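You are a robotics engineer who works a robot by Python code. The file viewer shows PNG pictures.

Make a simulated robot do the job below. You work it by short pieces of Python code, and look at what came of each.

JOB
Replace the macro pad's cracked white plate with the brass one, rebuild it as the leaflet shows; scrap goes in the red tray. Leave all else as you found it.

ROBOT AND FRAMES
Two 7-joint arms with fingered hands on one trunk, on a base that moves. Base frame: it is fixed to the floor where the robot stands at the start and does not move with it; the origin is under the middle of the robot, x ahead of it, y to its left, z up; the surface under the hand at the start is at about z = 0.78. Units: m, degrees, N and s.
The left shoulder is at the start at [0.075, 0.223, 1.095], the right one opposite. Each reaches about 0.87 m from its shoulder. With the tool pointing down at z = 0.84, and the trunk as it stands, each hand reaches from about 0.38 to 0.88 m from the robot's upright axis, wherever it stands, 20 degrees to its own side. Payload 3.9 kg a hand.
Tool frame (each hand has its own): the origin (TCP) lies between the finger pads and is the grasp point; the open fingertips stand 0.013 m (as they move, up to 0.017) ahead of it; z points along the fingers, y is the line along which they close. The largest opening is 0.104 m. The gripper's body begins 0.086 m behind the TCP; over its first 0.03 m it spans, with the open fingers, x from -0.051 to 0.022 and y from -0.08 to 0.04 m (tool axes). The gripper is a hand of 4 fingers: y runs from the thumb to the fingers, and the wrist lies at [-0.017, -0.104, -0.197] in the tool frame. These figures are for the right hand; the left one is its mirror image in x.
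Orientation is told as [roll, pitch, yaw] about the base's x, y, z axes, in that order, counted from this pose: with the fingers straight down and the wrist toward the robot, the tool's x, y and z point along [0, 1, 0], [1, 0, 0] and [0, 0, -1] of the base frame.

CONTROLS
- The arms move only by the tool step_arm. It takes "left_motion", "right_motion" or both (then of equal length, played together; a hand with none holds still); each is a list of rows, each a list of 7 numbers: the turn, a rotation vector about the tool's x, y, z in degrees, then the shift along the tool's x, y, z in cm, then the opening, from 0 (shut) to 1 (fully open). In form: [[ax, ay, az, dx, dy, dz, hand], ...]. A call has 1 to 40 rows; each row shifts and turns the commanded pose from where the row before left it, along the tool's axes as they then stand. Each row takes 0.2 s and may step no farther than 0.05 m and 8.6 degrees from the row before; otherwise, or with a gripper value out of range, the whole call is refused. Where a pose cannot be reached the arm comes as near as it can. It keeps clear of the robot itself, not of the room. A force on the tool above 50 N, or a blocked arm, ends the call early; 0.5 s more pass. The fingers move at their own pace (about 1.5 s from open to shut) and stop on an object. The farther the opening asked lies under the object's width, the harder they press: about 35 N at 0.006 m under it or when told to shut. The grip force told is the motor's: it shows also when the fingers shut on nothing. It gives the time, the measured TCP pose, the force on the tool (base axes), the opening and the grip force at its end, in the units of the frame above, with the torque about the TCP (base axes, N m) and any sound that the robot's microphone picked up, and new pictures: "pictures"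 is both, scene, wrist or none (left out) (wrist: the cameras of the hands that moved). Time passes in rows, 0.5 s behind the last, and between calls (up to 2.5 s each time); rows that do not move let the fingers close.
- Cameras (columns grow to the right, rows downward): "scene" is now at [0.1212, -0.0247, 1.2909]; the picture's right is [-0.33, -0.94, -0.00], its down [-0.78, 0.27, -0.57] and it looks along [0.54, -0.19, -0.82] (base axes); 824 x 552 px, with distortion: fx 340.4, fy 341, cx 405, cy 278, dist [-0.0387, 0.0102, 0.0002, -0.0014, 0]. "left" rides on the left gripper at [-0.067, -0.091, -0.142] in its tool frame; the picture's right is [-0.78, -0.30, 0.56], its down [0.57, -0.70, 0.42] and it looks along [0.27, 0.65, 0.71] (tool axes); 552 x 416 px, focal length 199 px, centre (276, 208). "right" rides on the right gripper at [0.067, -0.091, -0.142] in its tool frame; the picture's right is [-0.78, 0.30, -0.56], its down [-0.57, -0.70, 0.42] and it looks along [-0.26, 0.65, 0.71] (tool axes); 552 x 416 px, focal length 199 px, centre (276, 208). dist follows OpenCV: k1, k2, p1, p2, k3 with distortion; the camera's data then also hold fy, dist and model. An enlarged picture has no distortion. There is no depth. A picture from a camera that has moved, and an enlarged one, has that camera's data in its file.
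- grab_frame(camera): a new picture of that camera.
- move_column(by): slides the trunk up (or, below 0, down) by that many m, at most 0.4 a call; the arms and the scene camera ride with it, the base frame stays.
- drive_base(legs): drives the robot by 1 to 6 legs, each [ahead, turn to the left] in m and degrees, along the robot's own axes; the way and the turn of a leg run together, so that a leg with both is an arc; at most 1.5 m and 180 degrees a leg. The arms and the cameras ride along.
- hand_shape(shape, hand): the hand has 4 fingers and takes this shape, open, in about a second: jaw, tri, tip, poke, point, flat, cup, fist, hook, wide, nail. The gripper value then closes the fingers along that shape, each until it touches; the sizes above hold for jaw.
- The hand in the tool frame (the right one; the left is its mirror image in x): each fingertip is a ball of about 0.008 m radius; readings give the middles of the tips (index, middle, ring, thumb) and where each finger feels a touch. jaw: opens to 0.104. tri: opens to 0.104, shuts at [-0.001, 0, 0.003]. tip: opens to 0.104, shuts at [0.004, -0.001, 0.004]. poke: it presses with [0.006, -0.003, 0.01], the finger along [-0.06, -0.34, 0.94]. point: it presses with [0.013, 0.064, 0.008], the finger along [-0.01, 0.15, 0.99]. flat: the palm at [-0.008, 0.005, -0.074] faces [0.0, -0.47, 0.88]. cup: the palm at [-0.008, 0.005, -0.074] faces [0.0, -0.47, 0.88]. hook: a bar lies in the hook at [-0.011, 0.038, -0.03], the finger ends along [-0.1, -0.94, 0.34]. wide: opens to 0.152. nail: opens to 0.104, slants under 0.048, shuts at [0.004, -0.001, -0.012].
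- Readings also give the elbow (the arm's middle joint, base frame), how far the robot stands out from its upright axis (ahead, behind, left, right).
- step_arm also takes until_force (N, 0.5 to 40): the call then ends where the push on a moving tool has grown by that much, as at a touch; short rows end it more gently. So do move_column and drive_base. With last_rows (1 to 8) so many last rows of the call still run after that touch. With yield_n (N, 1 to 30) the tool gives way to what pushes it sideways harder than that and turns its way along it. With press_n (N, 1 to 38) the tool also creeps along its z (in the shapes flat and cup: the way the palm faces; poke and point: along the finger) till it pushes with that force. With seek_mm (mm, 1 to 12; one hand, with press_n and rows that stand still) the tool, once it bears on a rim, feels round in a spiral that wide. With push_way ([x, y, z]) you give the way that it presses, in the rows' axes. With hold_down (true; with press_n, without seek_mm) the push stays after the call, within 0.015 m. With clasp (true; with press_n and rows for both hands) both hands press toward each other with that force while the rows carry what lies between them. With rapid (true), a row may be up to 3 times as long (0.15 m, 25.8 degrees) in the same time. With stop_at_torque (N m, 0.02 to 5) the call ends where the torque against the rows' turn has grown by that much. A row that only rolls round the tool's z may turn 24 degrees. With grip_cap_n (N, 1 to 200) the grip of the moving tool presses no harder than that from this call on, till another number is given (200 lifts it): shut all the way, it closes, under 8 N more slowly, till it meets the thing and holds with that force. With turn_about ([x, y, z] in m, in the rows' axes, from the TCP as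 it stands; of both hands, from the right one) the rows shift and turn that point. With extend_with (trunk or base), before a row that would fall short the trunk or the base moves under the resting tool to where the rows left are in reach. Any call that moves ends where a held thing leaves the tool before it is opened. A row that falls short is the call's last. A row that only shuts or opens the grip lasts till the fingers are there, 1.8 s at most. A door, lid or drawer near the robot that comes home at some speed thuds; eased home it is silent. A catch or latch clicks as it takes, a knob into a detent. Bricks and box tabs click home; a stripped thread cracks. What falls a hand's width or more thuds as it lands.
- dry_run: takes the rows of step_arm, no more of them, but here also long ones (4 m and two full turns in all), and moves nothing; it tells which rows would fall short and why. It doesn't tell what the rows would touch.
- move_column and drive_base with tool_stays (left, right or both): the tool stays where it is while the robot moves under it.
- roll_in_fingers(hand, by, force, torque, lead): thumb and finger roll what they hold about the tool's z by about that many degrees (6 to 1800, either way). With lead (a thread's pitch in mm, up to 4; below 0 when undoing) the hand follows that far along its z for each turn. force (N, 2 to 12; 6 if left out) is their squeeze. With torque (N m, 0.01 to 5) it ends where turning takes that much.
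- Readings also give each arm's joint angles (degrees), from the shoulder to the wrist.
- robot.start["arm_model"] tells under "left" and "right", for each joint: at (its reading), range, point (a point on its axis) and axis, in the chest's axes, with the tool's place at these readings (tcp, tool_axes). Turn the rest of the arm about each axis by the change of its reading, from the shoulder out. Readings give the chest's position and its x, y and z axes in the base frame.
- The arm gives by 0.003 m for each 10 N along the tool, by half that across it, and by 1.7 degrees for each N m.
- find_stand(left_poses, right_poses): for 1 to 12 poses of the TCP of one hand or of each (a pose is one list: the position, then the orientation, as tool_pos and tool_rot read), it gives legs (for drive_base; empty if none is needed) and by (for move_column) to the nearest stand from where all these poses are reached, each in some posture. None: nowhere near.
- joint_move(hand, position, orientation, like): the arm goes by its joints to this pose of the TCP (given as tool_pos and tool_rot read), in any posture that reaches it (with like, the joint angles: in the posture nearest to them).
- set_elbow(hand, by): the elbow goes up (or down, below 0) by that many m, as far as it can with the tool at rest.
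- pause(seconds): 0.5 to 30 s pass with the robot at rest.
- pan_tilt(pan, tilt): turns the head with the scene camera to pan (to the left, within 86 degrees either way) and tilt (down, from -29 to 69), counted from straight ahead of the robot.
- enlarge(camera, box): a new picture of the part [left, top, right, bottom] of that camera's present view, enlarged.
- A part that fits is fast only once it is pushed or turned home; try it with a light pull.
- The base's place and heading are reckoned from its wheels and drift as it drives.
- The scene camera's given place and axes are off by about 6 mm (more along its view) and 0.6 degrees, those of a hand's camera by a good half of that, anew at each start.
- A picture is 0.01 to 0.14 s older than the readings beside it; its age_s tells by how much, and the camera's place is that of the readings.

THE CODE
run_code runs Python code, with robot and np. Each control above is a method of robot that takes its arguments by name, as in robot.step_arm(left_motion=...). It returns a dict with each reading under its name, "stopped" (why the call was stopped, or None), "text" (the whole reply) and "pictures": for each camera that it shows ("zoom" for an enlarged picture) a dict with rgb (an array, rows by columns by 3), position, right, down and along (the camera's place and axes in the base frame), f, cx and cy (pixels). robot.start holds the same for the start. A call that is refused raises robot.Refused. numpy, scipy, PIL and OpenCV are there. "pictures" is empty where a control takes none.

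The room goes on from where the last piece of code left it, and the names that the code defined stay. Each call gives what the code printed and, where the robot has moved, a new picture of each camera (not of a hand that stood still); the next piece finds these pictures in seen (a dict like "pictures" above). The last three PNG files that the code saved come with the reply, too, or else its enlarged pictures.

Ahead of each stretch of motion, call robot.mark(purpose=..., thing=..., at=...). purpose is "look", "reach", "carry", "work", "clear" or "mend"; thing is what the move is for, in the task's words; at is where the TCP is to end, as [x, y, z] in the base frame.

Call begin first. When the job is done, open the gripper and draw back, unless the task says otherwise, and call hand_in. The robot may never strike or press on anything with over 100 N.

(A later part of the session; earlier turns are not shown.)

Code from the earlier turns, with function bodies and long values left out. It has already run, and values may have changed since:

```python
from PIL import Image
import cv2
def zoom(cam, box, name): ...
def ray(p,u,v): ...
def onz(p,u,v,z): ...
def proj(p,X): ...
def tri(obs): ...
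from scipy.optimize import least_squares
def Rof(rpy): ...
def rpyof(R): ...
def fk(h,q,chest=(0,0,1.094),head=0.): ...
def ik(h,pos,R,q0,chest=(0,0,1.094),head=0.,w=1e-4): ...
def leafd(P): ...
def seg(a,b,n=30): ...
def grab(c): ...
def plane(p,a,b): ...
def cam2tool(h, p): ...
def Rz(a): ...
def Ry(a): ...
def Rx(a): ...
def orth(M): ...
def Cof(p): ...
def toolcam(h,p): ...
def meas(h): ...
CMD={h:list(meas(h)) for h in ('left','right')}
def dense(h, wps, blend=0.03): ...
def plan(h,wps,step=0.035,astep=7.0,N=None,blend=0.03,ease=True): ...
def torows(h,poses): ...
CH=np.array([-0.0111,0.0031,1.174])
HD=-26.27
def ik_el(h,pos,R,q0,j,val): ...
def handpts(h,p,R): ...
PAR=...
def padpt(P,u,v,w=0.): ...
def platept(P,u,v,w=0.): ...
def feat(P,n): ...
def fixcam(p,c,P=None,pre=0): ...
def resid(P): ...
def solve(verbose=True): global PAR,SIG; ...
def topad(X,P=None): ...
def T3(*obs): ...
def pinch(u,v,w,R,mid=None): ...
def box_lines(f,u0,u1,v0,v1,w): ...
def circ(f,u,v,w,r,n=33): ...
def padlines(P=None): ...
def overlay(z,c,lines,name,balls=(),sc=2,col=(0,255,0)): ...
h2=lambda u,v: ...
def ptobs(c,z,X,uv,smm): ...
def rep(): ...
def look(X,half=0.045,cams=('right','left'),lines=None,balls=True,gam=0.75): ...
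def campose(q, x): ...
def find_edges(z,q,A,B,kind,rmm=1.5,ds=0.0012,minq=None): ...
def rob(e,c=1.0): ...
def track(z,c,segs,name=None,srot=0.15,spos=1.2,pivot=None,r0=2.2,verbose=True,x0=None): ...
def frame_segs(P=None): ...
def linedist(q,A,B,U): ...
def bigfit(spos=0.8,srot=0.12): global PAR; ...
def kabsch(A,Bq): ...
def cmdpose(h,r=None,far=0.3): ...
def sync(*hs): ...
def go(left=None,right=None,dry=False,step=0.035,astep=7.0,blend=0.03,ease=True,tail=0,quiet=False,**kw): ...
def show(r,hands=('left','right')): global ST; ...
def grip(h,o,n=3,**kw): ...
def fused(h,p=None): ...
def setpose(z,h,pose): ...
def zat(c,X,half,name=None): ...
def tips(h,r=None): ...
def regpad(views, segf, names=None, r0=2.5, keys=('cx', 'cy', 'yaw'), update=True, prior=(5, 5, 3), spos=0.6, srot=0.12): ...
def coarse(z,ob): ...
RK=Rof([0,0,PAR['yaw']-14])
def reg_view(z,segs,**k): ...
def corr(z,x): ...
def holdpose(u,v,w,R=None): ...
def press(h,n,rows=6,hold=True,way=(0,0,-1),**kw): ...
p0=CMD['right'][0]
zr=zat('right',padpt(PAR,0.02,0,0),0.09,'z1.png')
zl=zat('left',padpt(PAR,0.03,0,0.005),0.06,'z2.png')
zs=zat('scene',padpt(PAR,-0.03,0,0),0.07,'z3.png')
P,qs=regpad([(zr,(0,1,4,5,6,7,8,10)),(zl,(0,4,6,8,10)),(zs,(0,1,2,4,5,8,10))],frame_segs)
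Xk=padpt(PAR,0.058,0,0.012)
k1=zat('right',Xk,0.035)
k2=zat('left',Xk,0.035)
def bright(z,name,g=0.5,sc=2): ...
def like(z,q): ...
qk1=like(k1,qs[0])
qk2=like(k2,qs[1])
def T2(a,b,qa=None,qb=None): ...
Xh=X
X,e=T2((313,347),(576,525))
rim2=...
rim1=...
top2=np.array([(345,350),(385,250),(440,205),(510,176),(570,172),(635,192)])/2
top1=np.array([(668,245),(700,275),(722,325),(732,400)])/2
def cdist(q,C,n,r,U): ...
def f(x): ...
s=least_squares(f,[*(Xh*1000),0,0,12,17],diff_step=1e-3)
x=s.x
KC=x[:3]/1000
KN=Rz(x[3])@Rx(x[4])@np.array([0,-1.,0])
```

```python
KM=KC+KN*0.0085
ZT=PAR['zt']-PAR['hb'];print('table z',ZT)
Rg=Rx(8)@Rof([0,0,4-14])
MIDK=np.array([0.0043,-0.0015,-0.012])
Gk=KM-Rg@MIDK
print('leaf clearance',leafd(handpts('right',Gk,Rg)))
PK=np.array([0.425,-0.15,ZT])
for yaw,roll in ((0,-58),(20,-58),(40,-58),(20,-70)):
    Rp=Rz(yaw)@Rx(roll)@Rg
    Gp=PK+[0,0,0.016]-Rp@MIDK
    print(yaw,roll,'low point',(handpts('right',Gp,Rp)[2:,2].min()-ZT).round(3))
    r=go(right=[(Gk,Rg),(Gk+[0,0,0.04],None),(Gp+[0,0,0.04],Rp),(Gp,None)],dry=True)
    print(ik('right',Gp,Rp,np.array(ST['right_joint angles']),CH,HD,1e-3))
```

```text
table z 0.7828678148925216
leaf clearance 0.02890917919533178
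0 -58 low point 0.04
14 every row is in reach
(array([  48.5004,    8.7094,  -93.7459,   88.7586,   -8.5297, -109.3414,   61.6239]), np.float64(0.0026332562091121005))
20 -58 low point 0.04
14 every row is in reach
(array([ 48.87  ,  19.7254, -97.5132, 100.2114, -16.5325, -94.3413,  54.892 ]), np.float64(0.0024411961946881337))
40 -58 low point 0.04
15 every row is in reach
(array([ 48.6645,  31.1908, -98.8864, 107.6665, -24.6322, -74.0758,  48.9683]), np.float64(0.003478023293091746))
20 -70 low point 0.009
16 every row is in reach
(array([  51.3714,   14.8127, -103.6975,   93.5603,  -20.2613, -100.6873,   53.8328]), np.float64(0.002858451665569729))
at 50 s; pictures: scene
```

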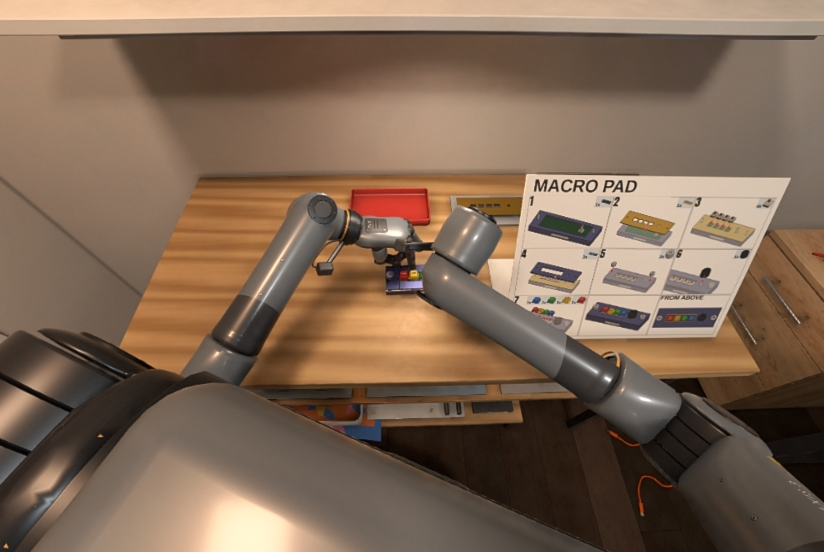

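```python
robot.mark(purpose='mend',thing='knob',at=Gk.tolist())
r=go(right=[(Gk+[0,0.001,0.016],Rg,0.38),(Gk,Rg,0.34)],step=0.012,blend=0.008,grip_cap_n=5)
print(topad(tips('right')[0]),topad(tips('right')[3]))
Z=look(KM,0.035,('right','left'),gam=0.55)
```

```text
t=51.5 stopped=None
 right: pos [0.493, -0.1525, 0.8038] rot [7.8, 1.3, -9.9] F [0.0, 0.3, -0.2] T [-0.01, 0.0, 0.02] w 0.0352 gf 0.0 tips [0.0096, 0.0242, -0.0122] [0.0005, -0.0266, -0.013]
 extra {'left_still pressing with': 14, 'left_touch': [[-0.011, 0.0054, 0.0114], None, None, None]}
  right cmd-aim [ 0.1 -0.2 -0. ] cam-cmd [-0.8  0.4  0. ] read-cmd [-1.  -0.7  0.4] rot cam-cmd [-0.02 -0.09  0.02]
[54.9359 24.3929 12.5242] [ 56.3868 -27.1962  13.2606]
at 51 s; pictures: scene, right, z1.png, z2.png
```

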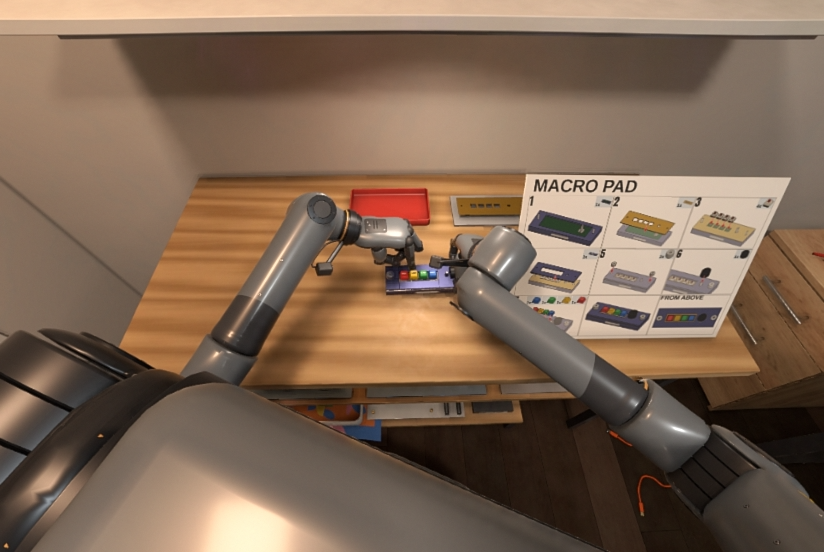

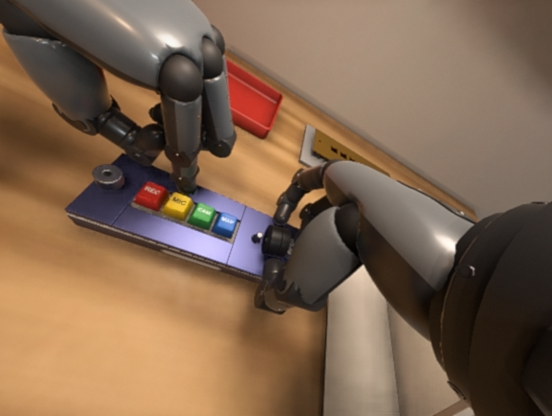

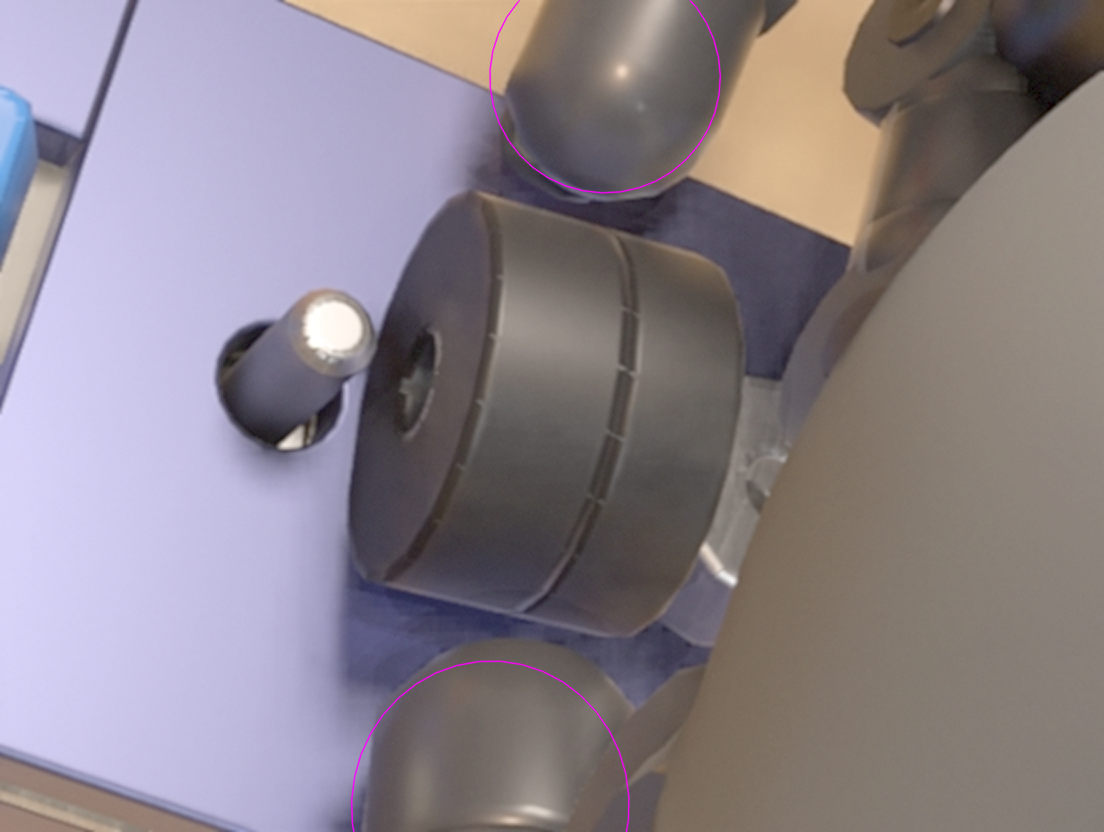

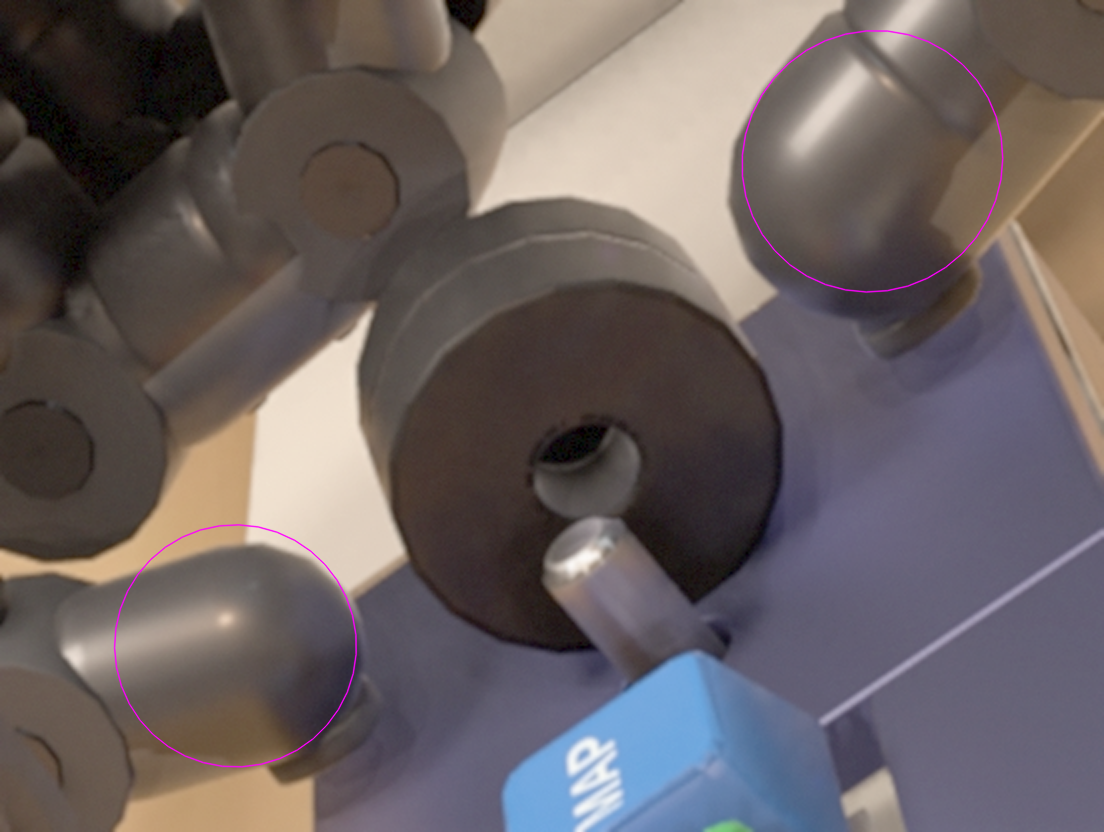

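```python
r=grip('right',0.12,6,grip_cap_n=5)
if r['right_gripper_width']>0.015:
    robot.mark(purpose='carry',thing='knob',at=(Gk+[0,0,0.025]).tolist())
    r=go(right=[(CMD['right'][0]+[0,0,0.025],None)],step=0.008)
t=tips('right')
Z=look((t[0]+t[3])/2,0.035,('right','left'),gam=0.55)
```

```text
t=53.6 stopped=None
 right: pos [0.4938, -0.1513, 0.8057] rot [7.7, 1.3, -9.8] F [0.0, 0.3, 2.2] T [-0.04, 0.05, -0.02] w 0.0207 gf 5.4 tips [0.009, 0.0168, -0.012] [-0.0003, -0.0178, -0.0142]
 extra {'left_mean force': [-0.35, 4.46, 13.64], 'left_still pressing with': 14, 'right_mean force': [0.27, 0.23, 1.33], 'right_touch': [[0.0079, 0.012, -0.0116], None, None, None]}
t=55.2 stopped=stopped in row 5 (right hand): the held thing left the tool; the commanded pose is now the measured one
 right: pos [0.4936, -0.1518, 0.8269] rot [7.8, 1.3, -9.8] F [-0.1, 0.1, 1.1] T [0.01, 0.01, 0.01] w 0.0127 gf 5.1 tips [0.0085, 0.011, -0.013] [0.0011, -0.0138, -0.0139]
 extra {'left_still pressing with': 14, 'left_touch': [[-0.0115, 0.0043, 0.011], None, None, None], 'stopped in row 5 (right hand)': 'the held thing left the tool; the commanded pose is now the measured one'}
  right cmd-aim [-0.3  0.6 -0.8] cam-cmd [-1.1  0.  -0.6] read-cmd [-0.1 -0.5 -0.8] rot cam-cmd [-0.13  0.01 -0.  ]
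at 55 s; pictures: scene, right, z1.png, z2.png
```

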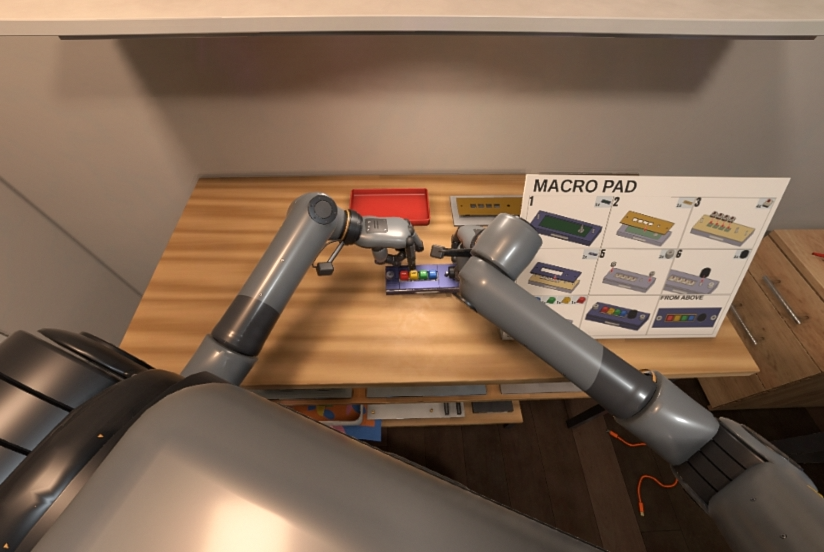

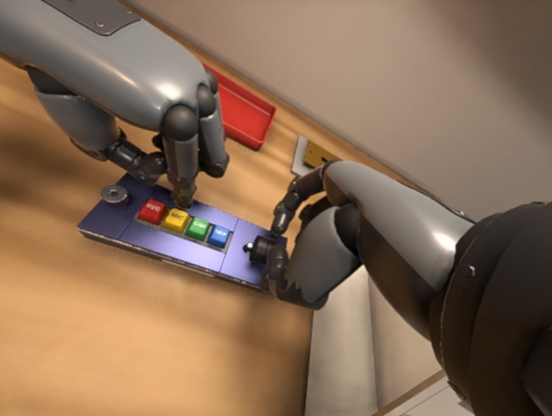

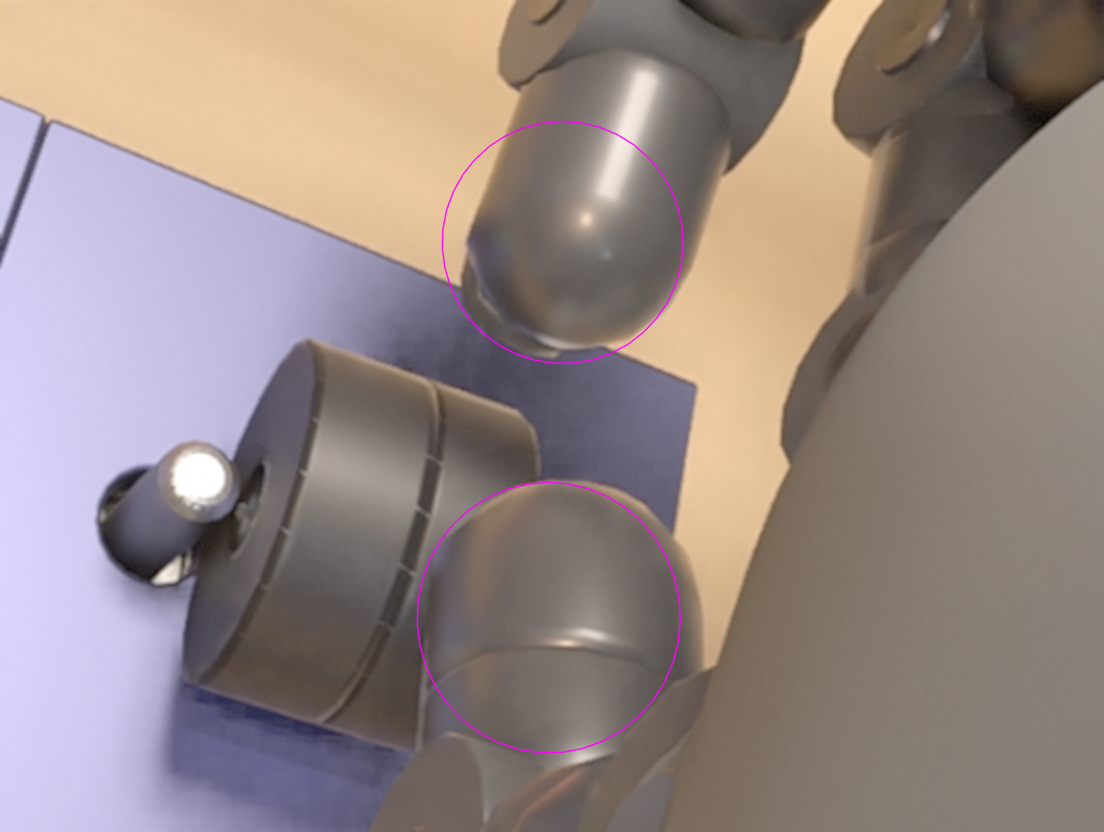

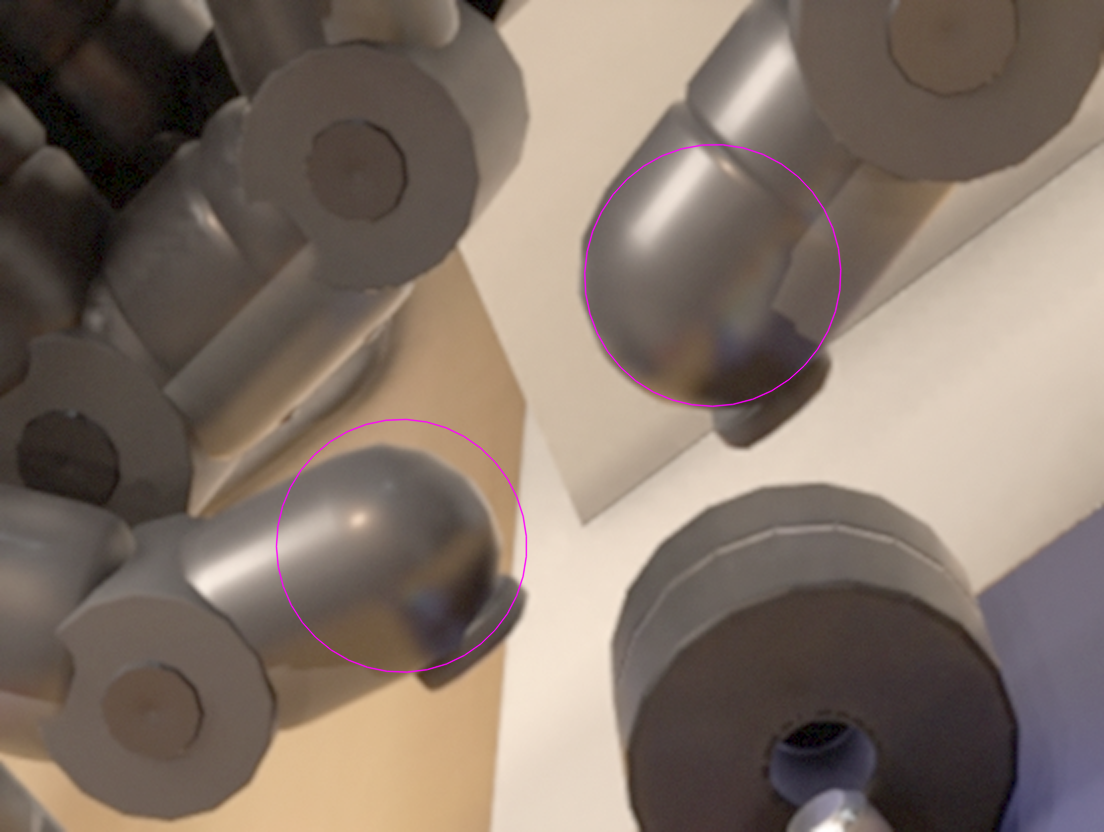

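```python
sg=frame_segs()
zr=zat('right',padpt(PAR,0.0,0,0),0.09);zl=zat('left',padpt(PAR,0.02,0,0),0.06)
P,qs=regpad([(zr,(0,1,4,5,6,7,8,10)),(zl,(0,4,6,8,10))],frame_segs,update=False)
qk1=like(Z[0],qs[0]);qk2=like(Z[1],qs[1])
X,e=T2((247,508),(822,762));print('hole',topad(X),e)
KM=X+KN*0.0098;print(topad(KM))
KM[2]=PAR['zt']+0.0121
Gk=KM-Rg@np.array([0.0043,-0.0010,-0.0128])+[0,0,-0.0022]
robot.mark(purpose='mend',thing='knob',at=Gk.tolist())
r=go(right=[(Gk+[0,0,0.02],Rg,0.33),(Gk,Rg,0.33)],step=0.01,blend=0.008)
print(topad(tips('right')[0]),topad(tips('right')[3]))
r=grip('right',0.16,6,grip_cap_n=4)
print(topad(tips('right')[0]),topad(tips('right')[3]))
Z=look(KM,0.035,('right','left'),gam=0.55)
```

```text
right [-0.18  0.35  1.04  0.02 -0.03 -0.03] 0(63):0.08 1(87):-0.25 4(14):0.05 5(11):-0.02 6(14):-0.03 7(14):-0.02 8(51):-0.02 10(111):0.13
  left [ 0.19 -0.36 -0.05 -0.01  0.    0.03] 0(52):-0.01 4(10):-0.00 6(14):-0.02 8(61):-0.15 10(117):0.17
 fit {'cx': np.float64(495.02), 'cy': np.float64(-92.25), 'yaw': np.float64(-1.47)} change [-0.79  0.8  -0.15]
hole [43.9406 -2.6034 12.1616] [0.02, 0.02]
[53.6681 -1.4875 12.5745]
t=56.7 stopped=None
 right: pos [0.4948, -0.1493, 0.8013] rot [7.8, 1.3, -9.8] F [0.4, -0.9, 0.4] T [-0.02, -0.01, 0.01] w 0.033 gf 0.0 tips [0.0095, 0.0234, -0.0117] [-0.0002, -0.0258, -0.0128]
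 extra {'left_still pressing with': 14, 'left_touch': [[-0.0111, 0.0049, 0.0115], None, None, None]}
  right cmd-aim [ 0.3 -0.1 -0.2] cam-cmd [-1.1  0.1  0.6] read-cmd [1.2 0.  1. ] rot cam-cmd [-0.09  0.02  0.15]
[52.0495 24.003   9.2735] [ 54.4361 -26.0911  10.1817]
t=58.8 stopped=None
 right: pos [0.4948, -0.1515, 0.8007] rot [7.8, 1.3, -9.8] F [0.7, -1.6, 2.2] T [0.03, -0.03, -0.02] w 0.0182 gf 4.0 tips [0.0089, 0.015, -0.012] [-0.0004, -0.0193, -0.0132]
 extra {'left_mean force': [-0.35, 3.26, 13.92], 'left_still pressing with': 14, 'right_mean force': [0.2, -0.11, 0.66]}
[52.6717 16.037   9.6225] [ 56.831  -19.2704  10.3342]
at 59 s; pictures: scene, right, z1.png, z2.png
```

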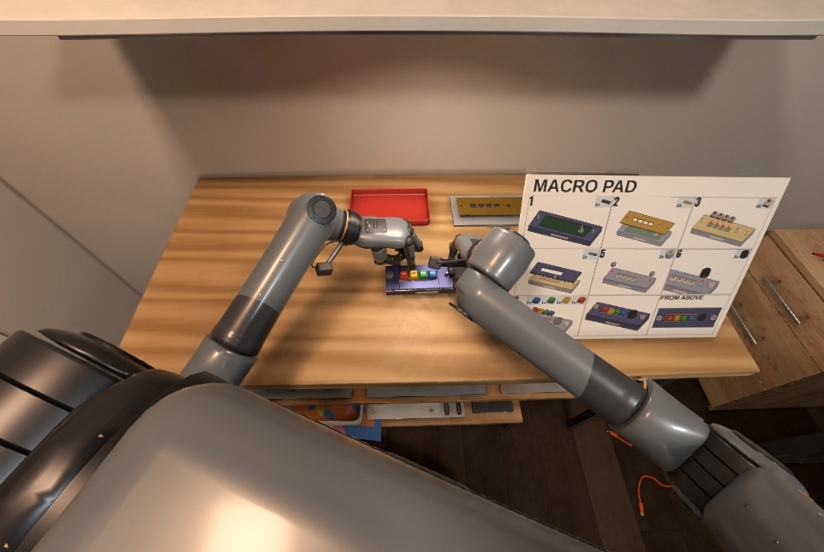

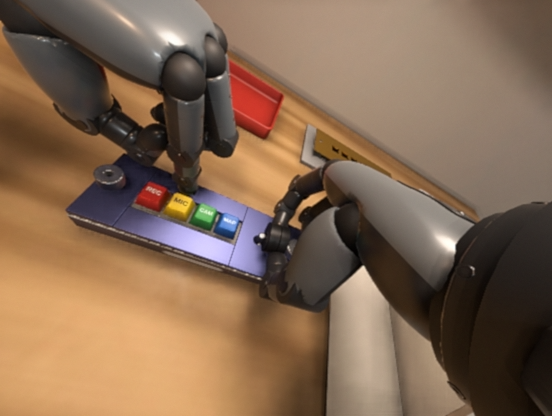

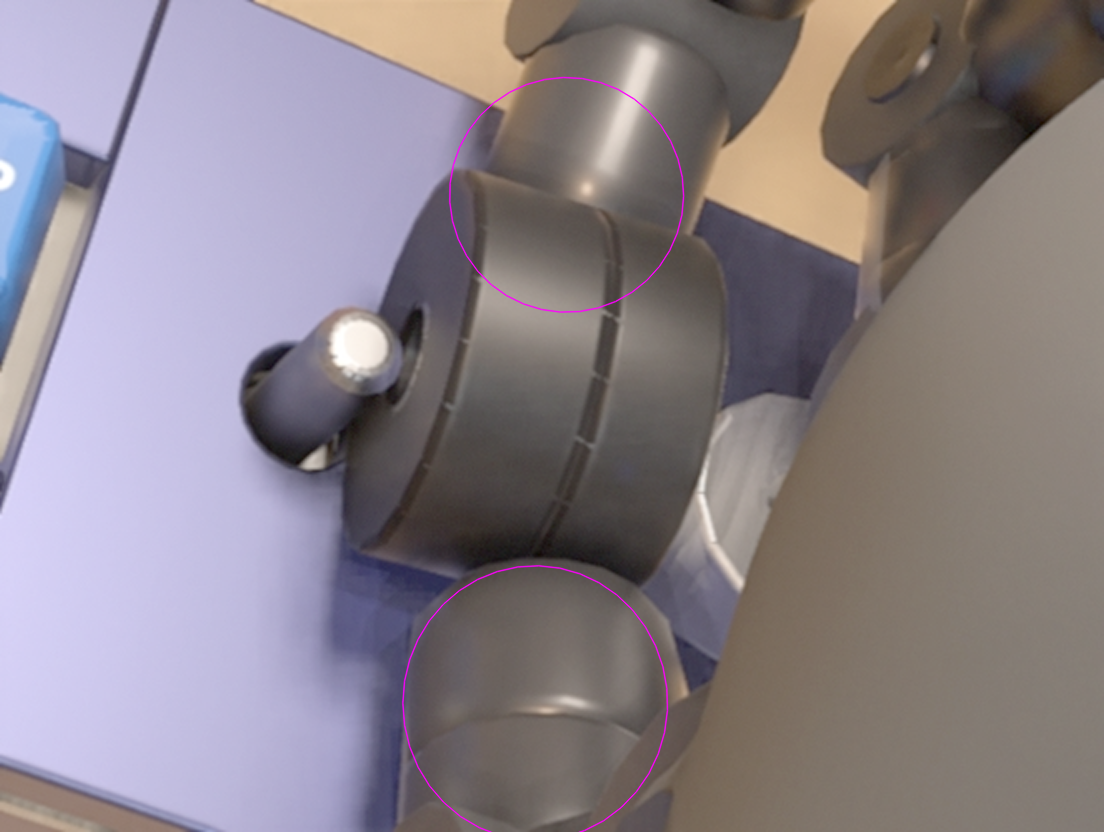

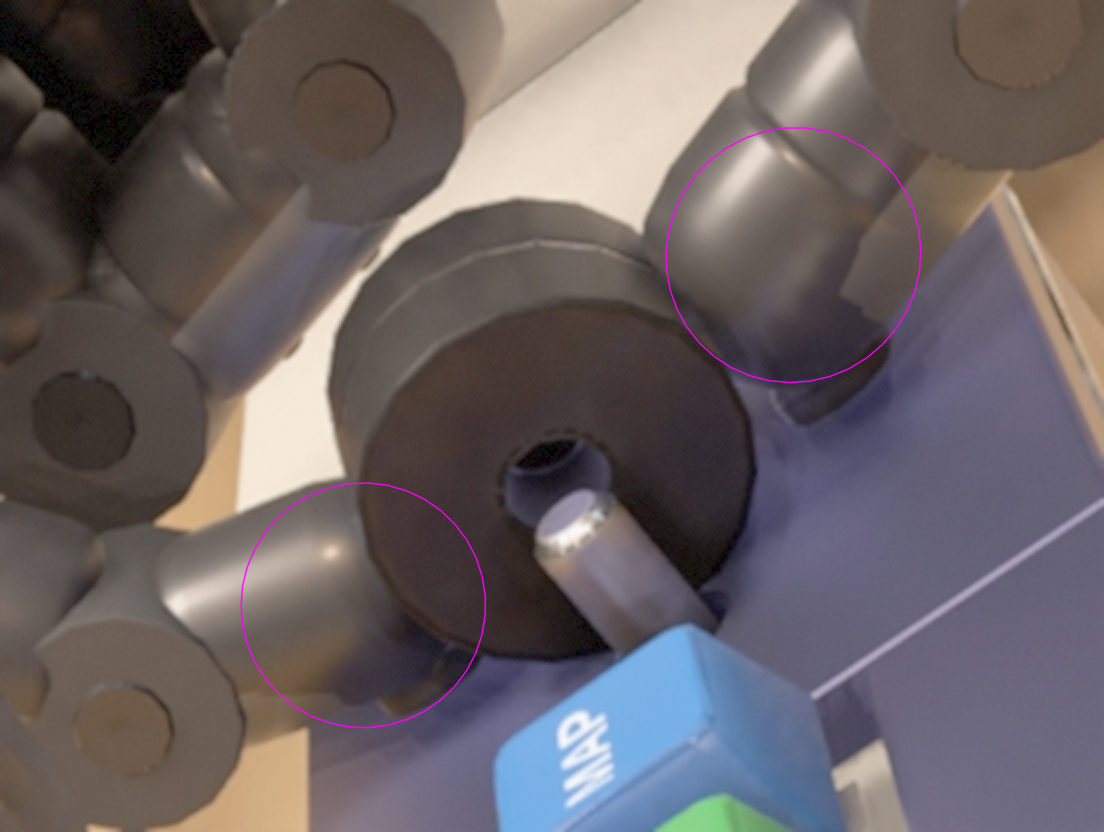

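```python
robot.mark(purpose='carry',thing='knob',at=(Gk+[0,0,0.018]).tolist())
r=go(right=[(CMD['right'][0]+[0,-0.001,0.018],None)],step=0.008)
t=tips('right')
Z=look((t[0]+t[3])/2,0.035,('right','left'),gam=0.55)
```

```text
t=60.9 stopped=None
 right: pos [0.495, -0.1512, 0.8199] rot [7.8, 1.3, -9.8] F [0.2, -0.3, -0.3] T [0.01, -0.02, 0.01] w 0.0156 gf 1.3 tips [0.0076, 0.0131, -0.0126] [0.0002, -0.0158, -0.014]
 extra {'left_still pressing with': 14, 'left_touch': [[-0.0114, 0.0051, 0.0115], None, None, None]}
  right cmd-aim [0.1 0.6 0.3] cam-cmd [ 0.1 -1.3  1. ] read-cmd [ 1.2 -1.5  1.3] rot cam-cmd [-0.21  0.01 -0.06]
at 61 s; pictures: scene, right, z1.png, z2.png
```

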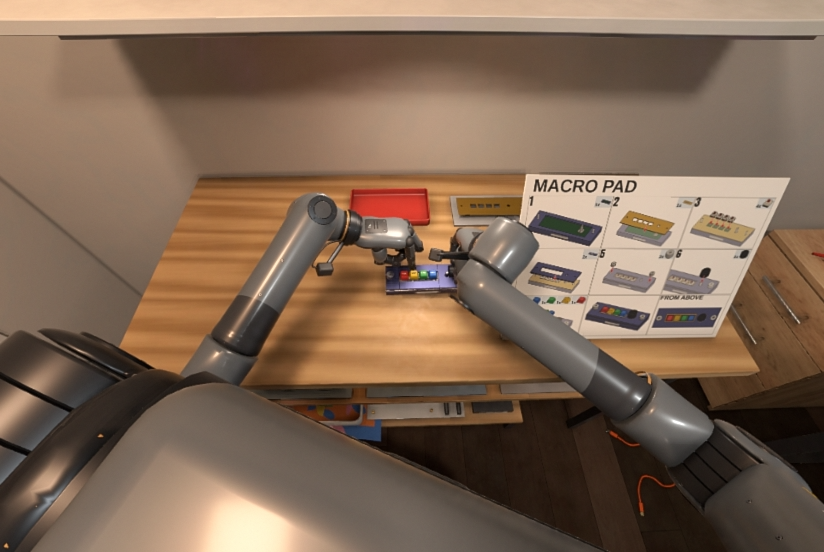

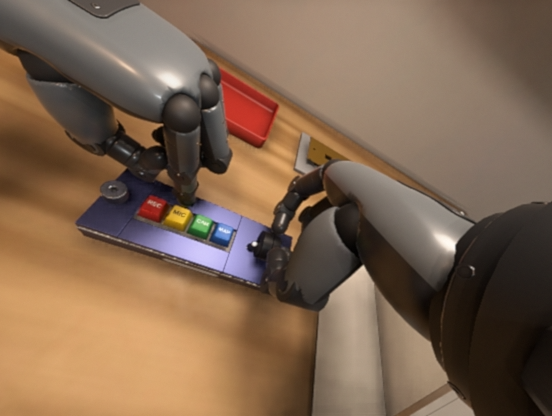

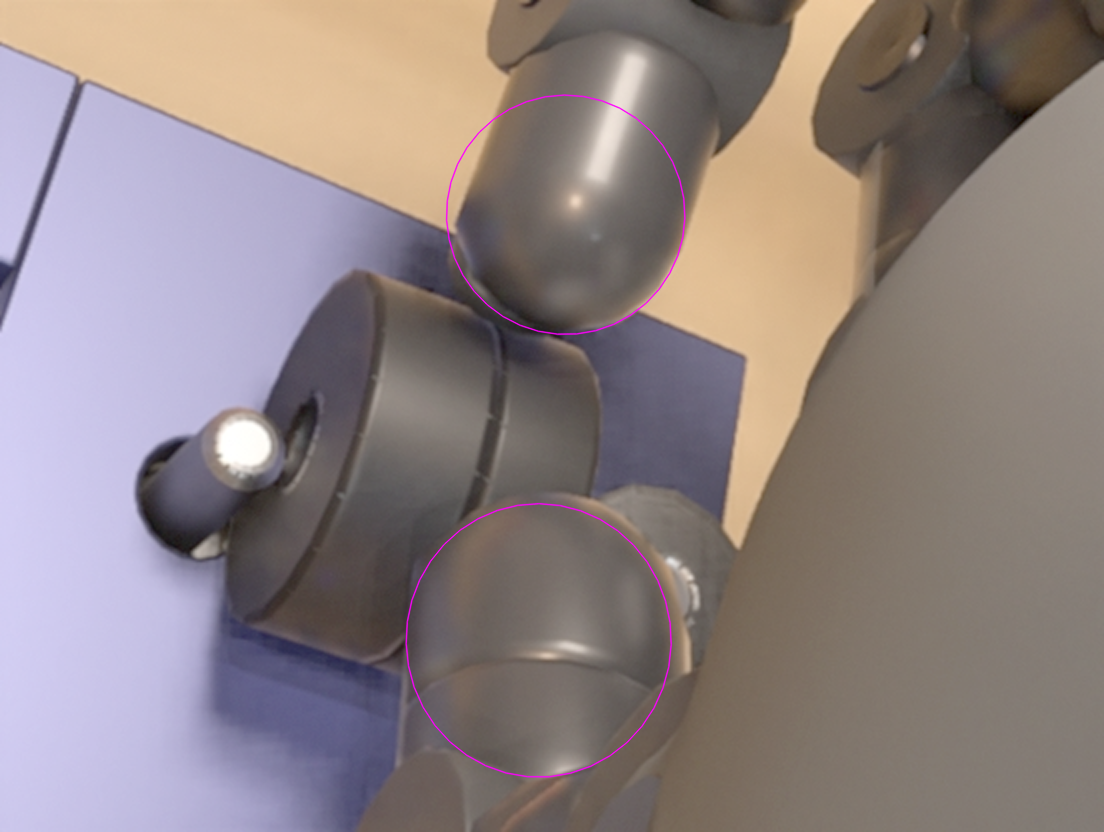

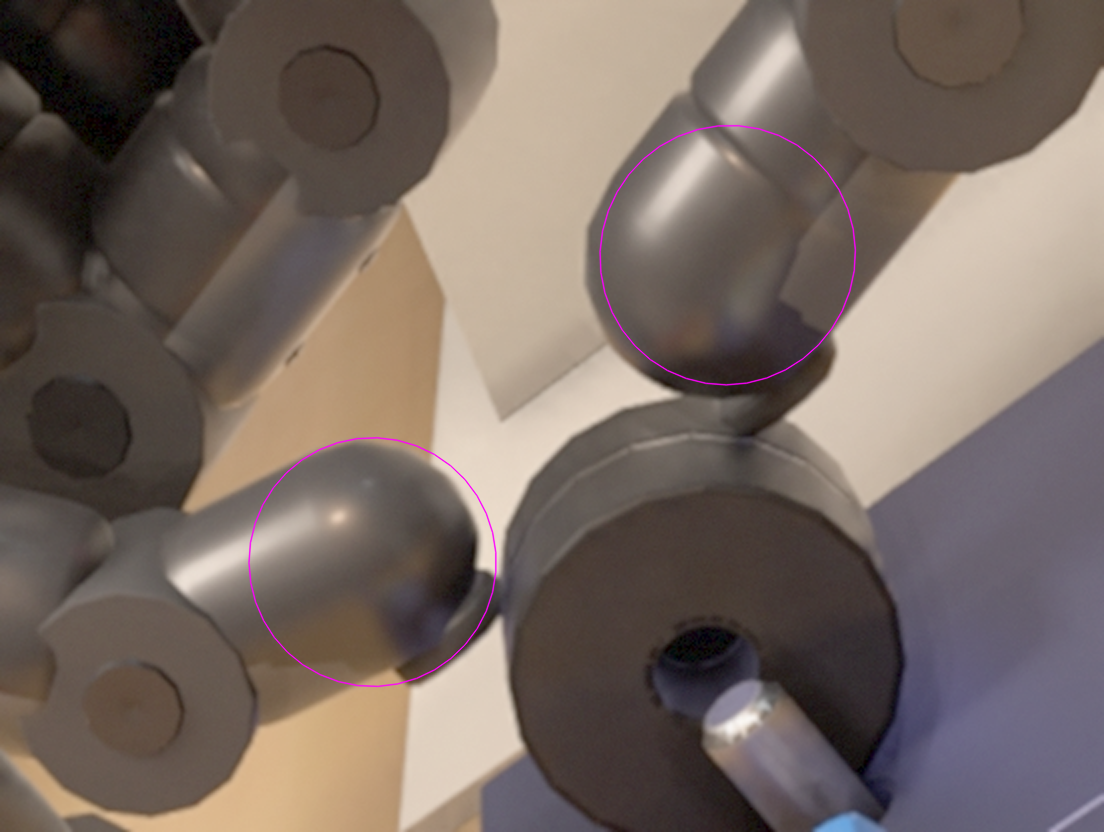

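```python
robot.mark(purpose='mend',thing='knob',at=Gk.tolist())
p0=CMD['right'][0]
r=go(right=[(p0+[0,0,0.001],Rg,0.31),(Gk+[0,0,-0.0003],Rg,0.31)],step=0.008,blend=0.001)
r=grip('right',0.0,9,grip_cap_n=8)
print(topad(tips('right')[0]),topad(tips('right')[3]))
Z=look(KM,0.035,('right','left'),gam=0.55)
```

```text
t=62.8 stopped=None
 right: pos [0.4938, -0.1499, 0.7992] rot [7.9, 1.2, -9.8] F [0.6, 0.2, 1.7] T [-0.02, -0.07, -0.02] w 0.032 gf 0.0 tips [0.0096, 0.0228, -0.0119] [0.0016, -0.0261, -0.0138]
 extra {'left_still pressing with': 14, 'left_touch': [[-0.0106, 0.0046, 0.0118], None, None, None]}
  right cmd-aim [ 0.3 -1.1 -0.4] cam-cmd [-0.1 -0.1 -0.6] read-cmd [ 0.2  0.5 -0.6] rot cam-cmd [-0.09 -0.06  0.04]
t=65.6 stopped=stopped in row 9 (right hand): the held thing left the tool; the commanded pose is now the measured one
 right: pos [0.4934, -0.1499, 0.799] rot [7.8, 1.4, -9.9] F [-0.2, 0.5, 0.9] T [0.02, 0.0, -0.03] w 0.0 gf 8.1 tips [0.0069, 0.0031, -0.0111] [-0.0003, -0.0072, -0.0126]
 extra {'left_mean force': [-0.14, 3.04, 13.83], 'left_still pressing with': 14, 'left_touch': [[-0.011, 0.003, 0.0108], None, None, None], 'right_mean force': [0.39, -0.15, 0.94], 'stopped in row 9 (right hand)': 'the held thing left the tool; the commanded pose is now the measured one'}
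[52.4381  3.0597  7.295 ] [58.1572 -8.2053  8.0511]
at 66 s; pictures: scene, right, z1.png, z2.png
```

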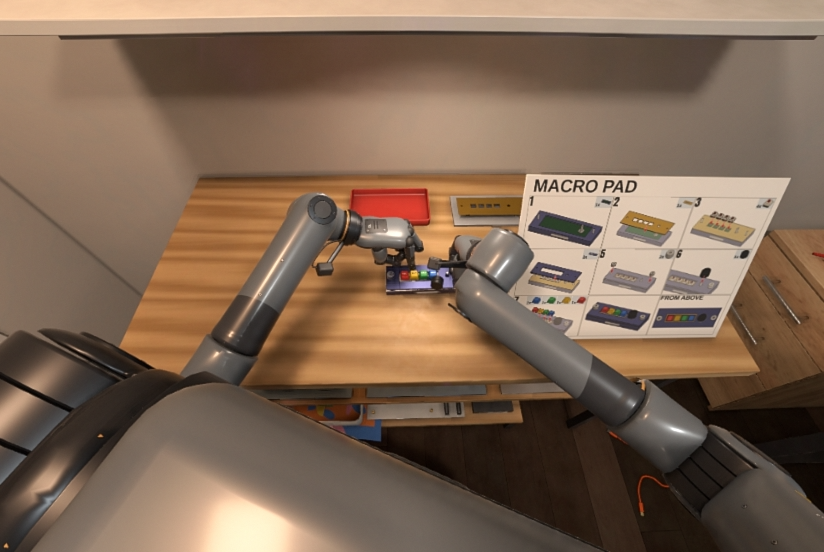

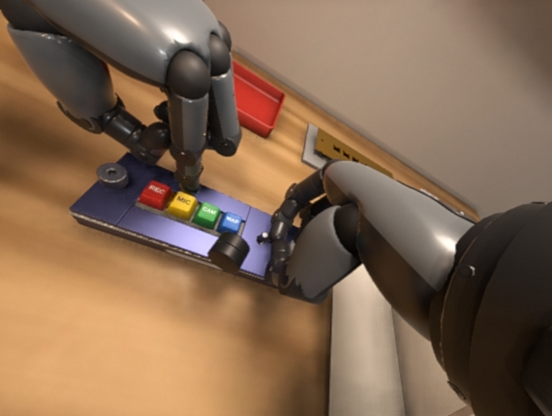

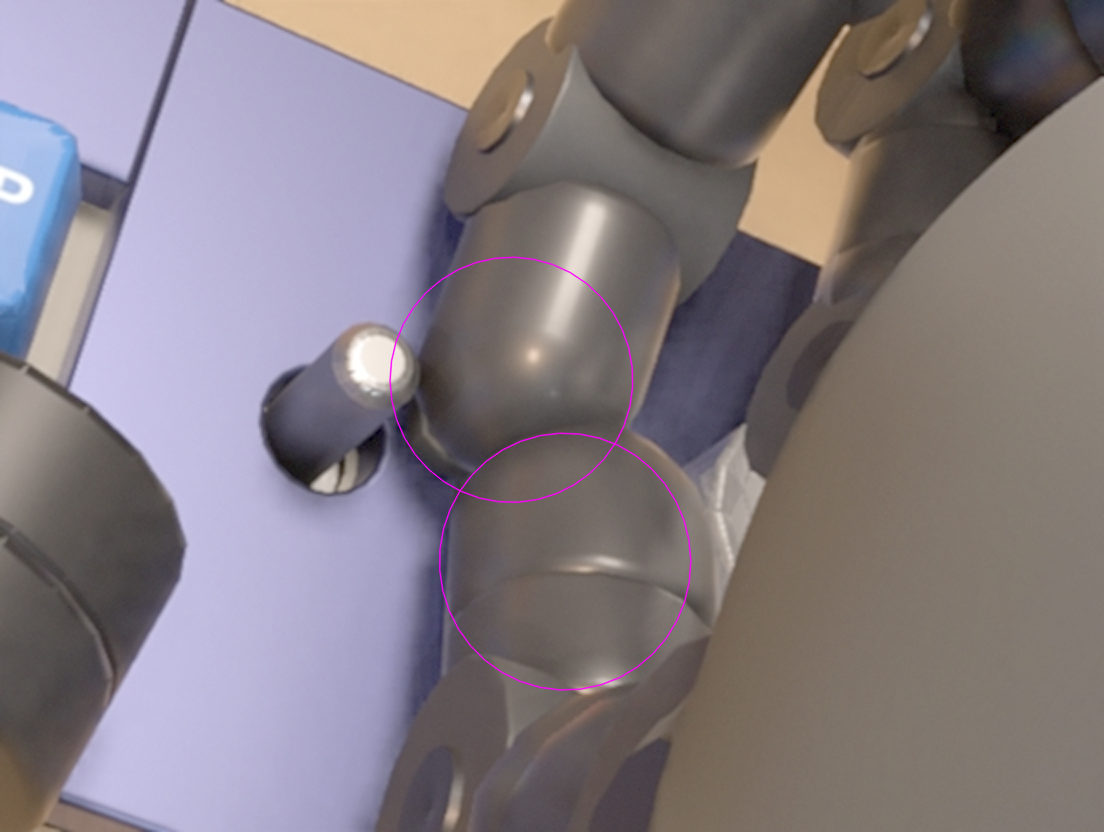

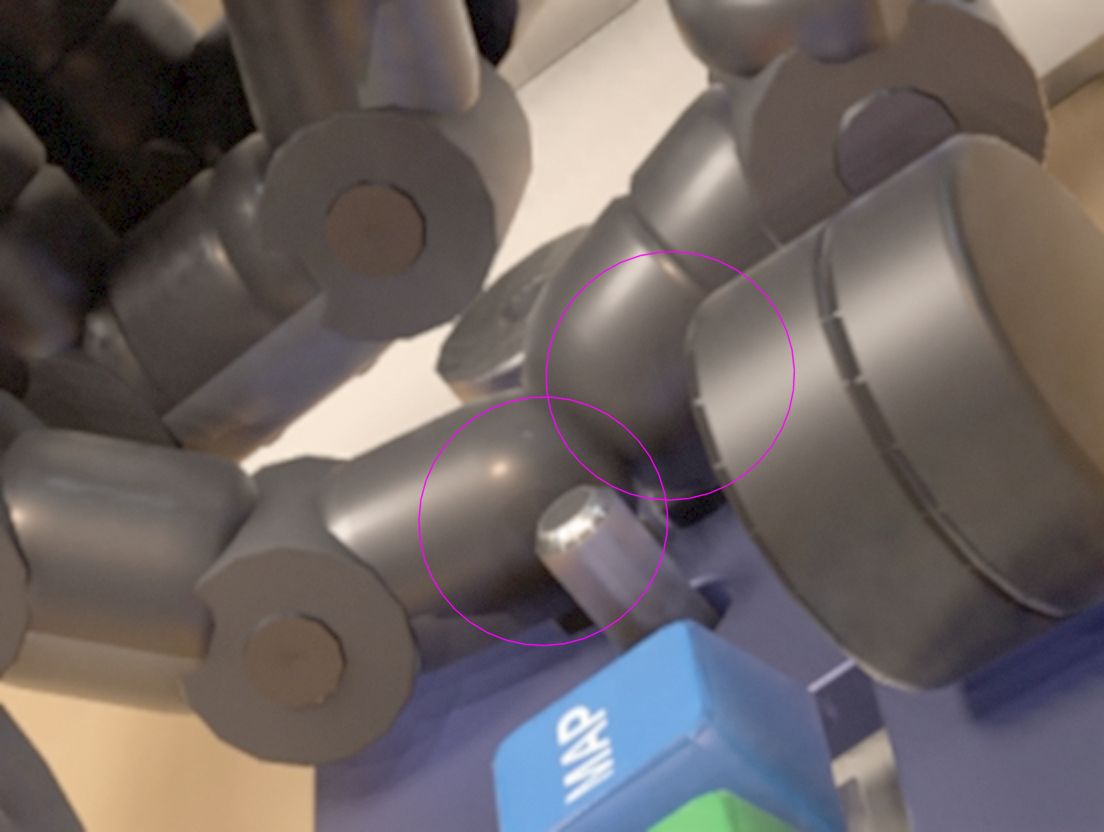

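```python
sync('right')
for i in range(4):
    r=robot.pause(seconds=0.5);ST=r
    print(r['clock'],r['left_wrist_force'],r.get('left_mean force'),r.get('left_touch'),'|',r['right_wrist_force'],r.get('right_mean force'),r.get('right_touch'),r.get('heard'))
zr=zat('right',padpt(PAR,0.0,0,0),0.09,'z1.png');zl=zat('left',padpt(PAR,0.02,-0.01,0),0.06,'z2.png');zs=zat('scene',padpt(PAR,0.0,0,0),0.09,'z3.png')
```

```text
66.1 [0.8, 2.0, 14.3] [-0.11, 1.97, 14.12] [[-0.0112, 0.0031, 0.01], None, None, None] | [-1.5, 0.5, -0.3] [-0.19, 0.61, 0.22] None None
66.6 [-0.1, 1.9, 14.3] [0.18, 1.76, 14.18] [[-0.0112, 0.003, 0.0099], None, None, None] | [-0.8, 0.7, 0.0] [-0.58, 1.01, 0.22] None None
67.2 [0.4, 3.0, 14.9] [0.4, 1.68, 14.61] [[-0.011, 0.0024, 0.0112], None, None, None] | [-1.0, 1.6, 0.2] [-1.23, 1.32, -0.14] None None
67.7 [-2.4, 1.3, 12.7] [0.05, 1.37, 15.26] [[-0.0107, 0.0037, 0.0113], None, None, None] | [-0.6, 0.6, -0.1] [-1.05, 1.09, 0.04] None None
at 68 s; pictures: scene, z1.png, z2.png, z3.png
```

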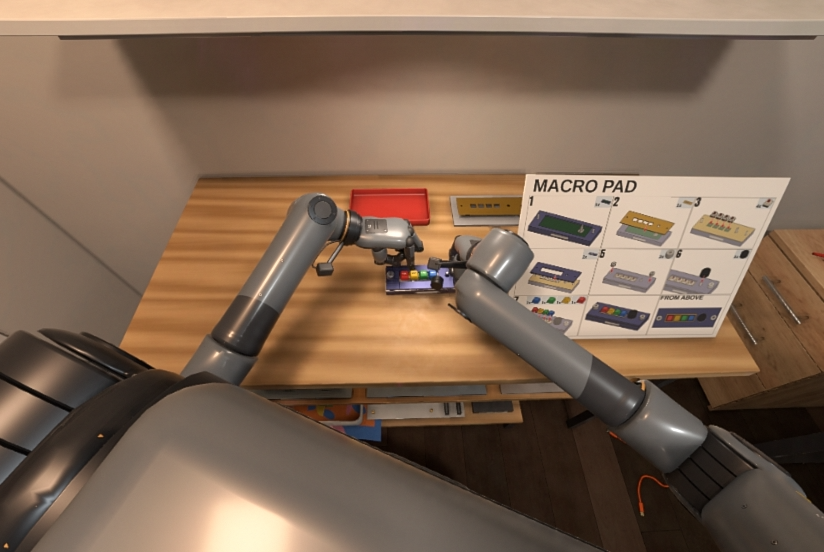

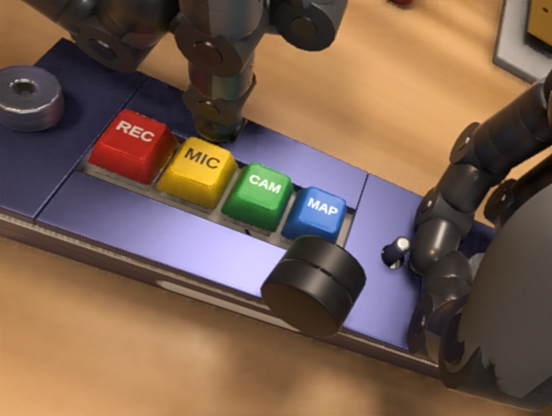

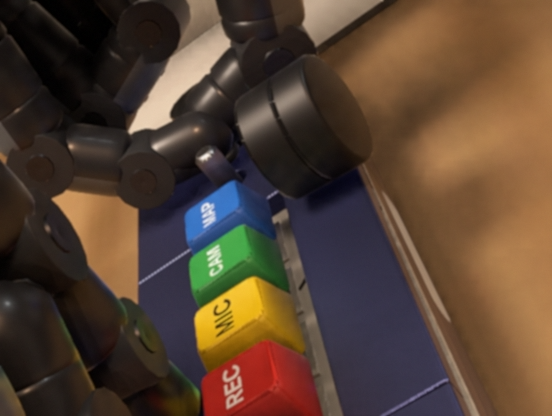

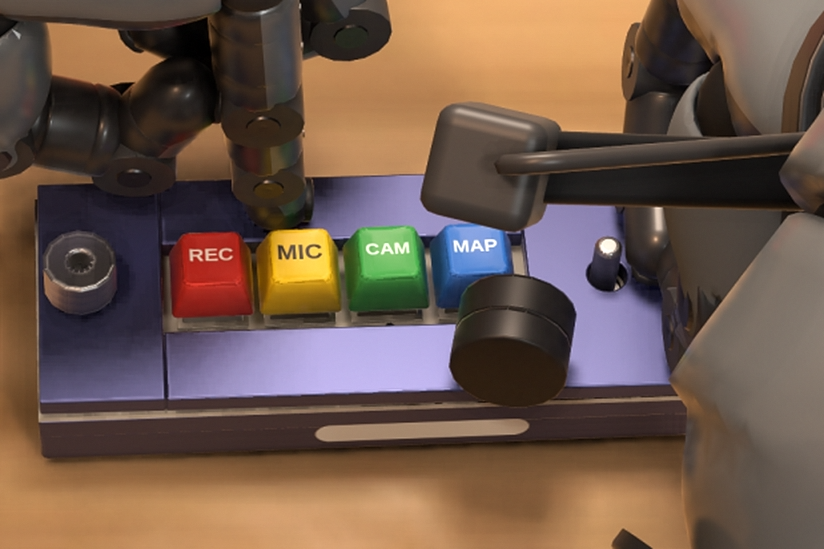

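```python
P,qs=regpad([(zr,(0,1,4,5,6,7,8,10)),(zl,(0,4,6,8,10)),(zs,(0,1,2,4,5,8,10))],frame_segs)
X,e=tri([(qs[0],301.5,300),(qs[1],336,112),(qs[2],511,366)]);print(topad(X),e)
top_s=np.array([(451,358),(470,335),(511,326),(552,337),(570,362),(556,392),(515,406),(470,394)])+.5
bot_s=np.array([(460,305),(478,284),(517,275),(557,286),(576,315)])+.5
top_r=np.array([(262,290),(268,270),(292,262),(322,273),(342,300),(336,327),(315,336),(280,320)])+.5
bot_r=np.array([(296,239),(312,235),(345,250),(366,275)])+.5
bot_l=np.array([(234,108),(240,140),(262,178),(290,198)])+.5
top_l=np.array([(303,56),(325,62),(358,98),(372,145),(362,166)])+.5
def f(x):
    C=x[:3]/1000;n=Rz(x[3])@np.array([1.,0,0]);r=x[4]/1000;Hh=x[5]/1000
    return np.r_[cdist(qs[2],C,n,r,top_s)/2,cdist(qs[0],C,n,r,top_r),cdist(qs[1],C,n,r,top_l),cdist(qs[2],C+n*Hh,n,r,bot_s)/2,cdist(qs[0],C+n*Hh,n,r,bot_r),cdist(qs[1],C+n*Hh,n,r,bot_l),(C-X)*1000]
s=least_squares(f,[*(X*1000),-3,12.3,16.5],diff_step=1e-3);x=s.x;print(x,np.sqrt(np.mean(s.fun**2)))
KN=Rz(x[3])@np.array([1.,0,0]);KM=x[:3]/1000+KN*x[5]/2000;kyaw=x[3];print(topad(KM))
```

```text
right [-0.21  0.07  0.49  0.01  0.    0.  ] 0(75):-0.03 1(65):-0.12 4(14):0.03 5(12):0.02 7(14):-0.05 8(41):0.03 10(101):0.08
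  left [-0.01  0.36 -0.83 -0.02 -0.02 -0.02] 0(44):0.01 4(7):0.04 8(57):-0.14 10(71):0.14
  scene [ 0.24 -0.42  0.19  0.01  0.01  0.02] 0(44):-0.04 1(95):-0.09 2(35):0.05 4(13):-0.07 5(5):-0.01 8(52):0.06 10(108):0.08
 fit {'cx': np.float64(494.92), 'cy': np.float64(-93.95), 'yaw': np.float64(-1.78)} change [-0.89 -0.91 -0.46]
[ 15.8659 -30.8816  12.3073] [1.32, 1.08, 0.79]
[ 464.3866 -109.5832  815.8123  -21.8953   14.5631   12.3249] 4.724594024652447
[ 18.692  -24.2502  11.9123]
at 68 s; pictures: none, as the robot has not moved
```

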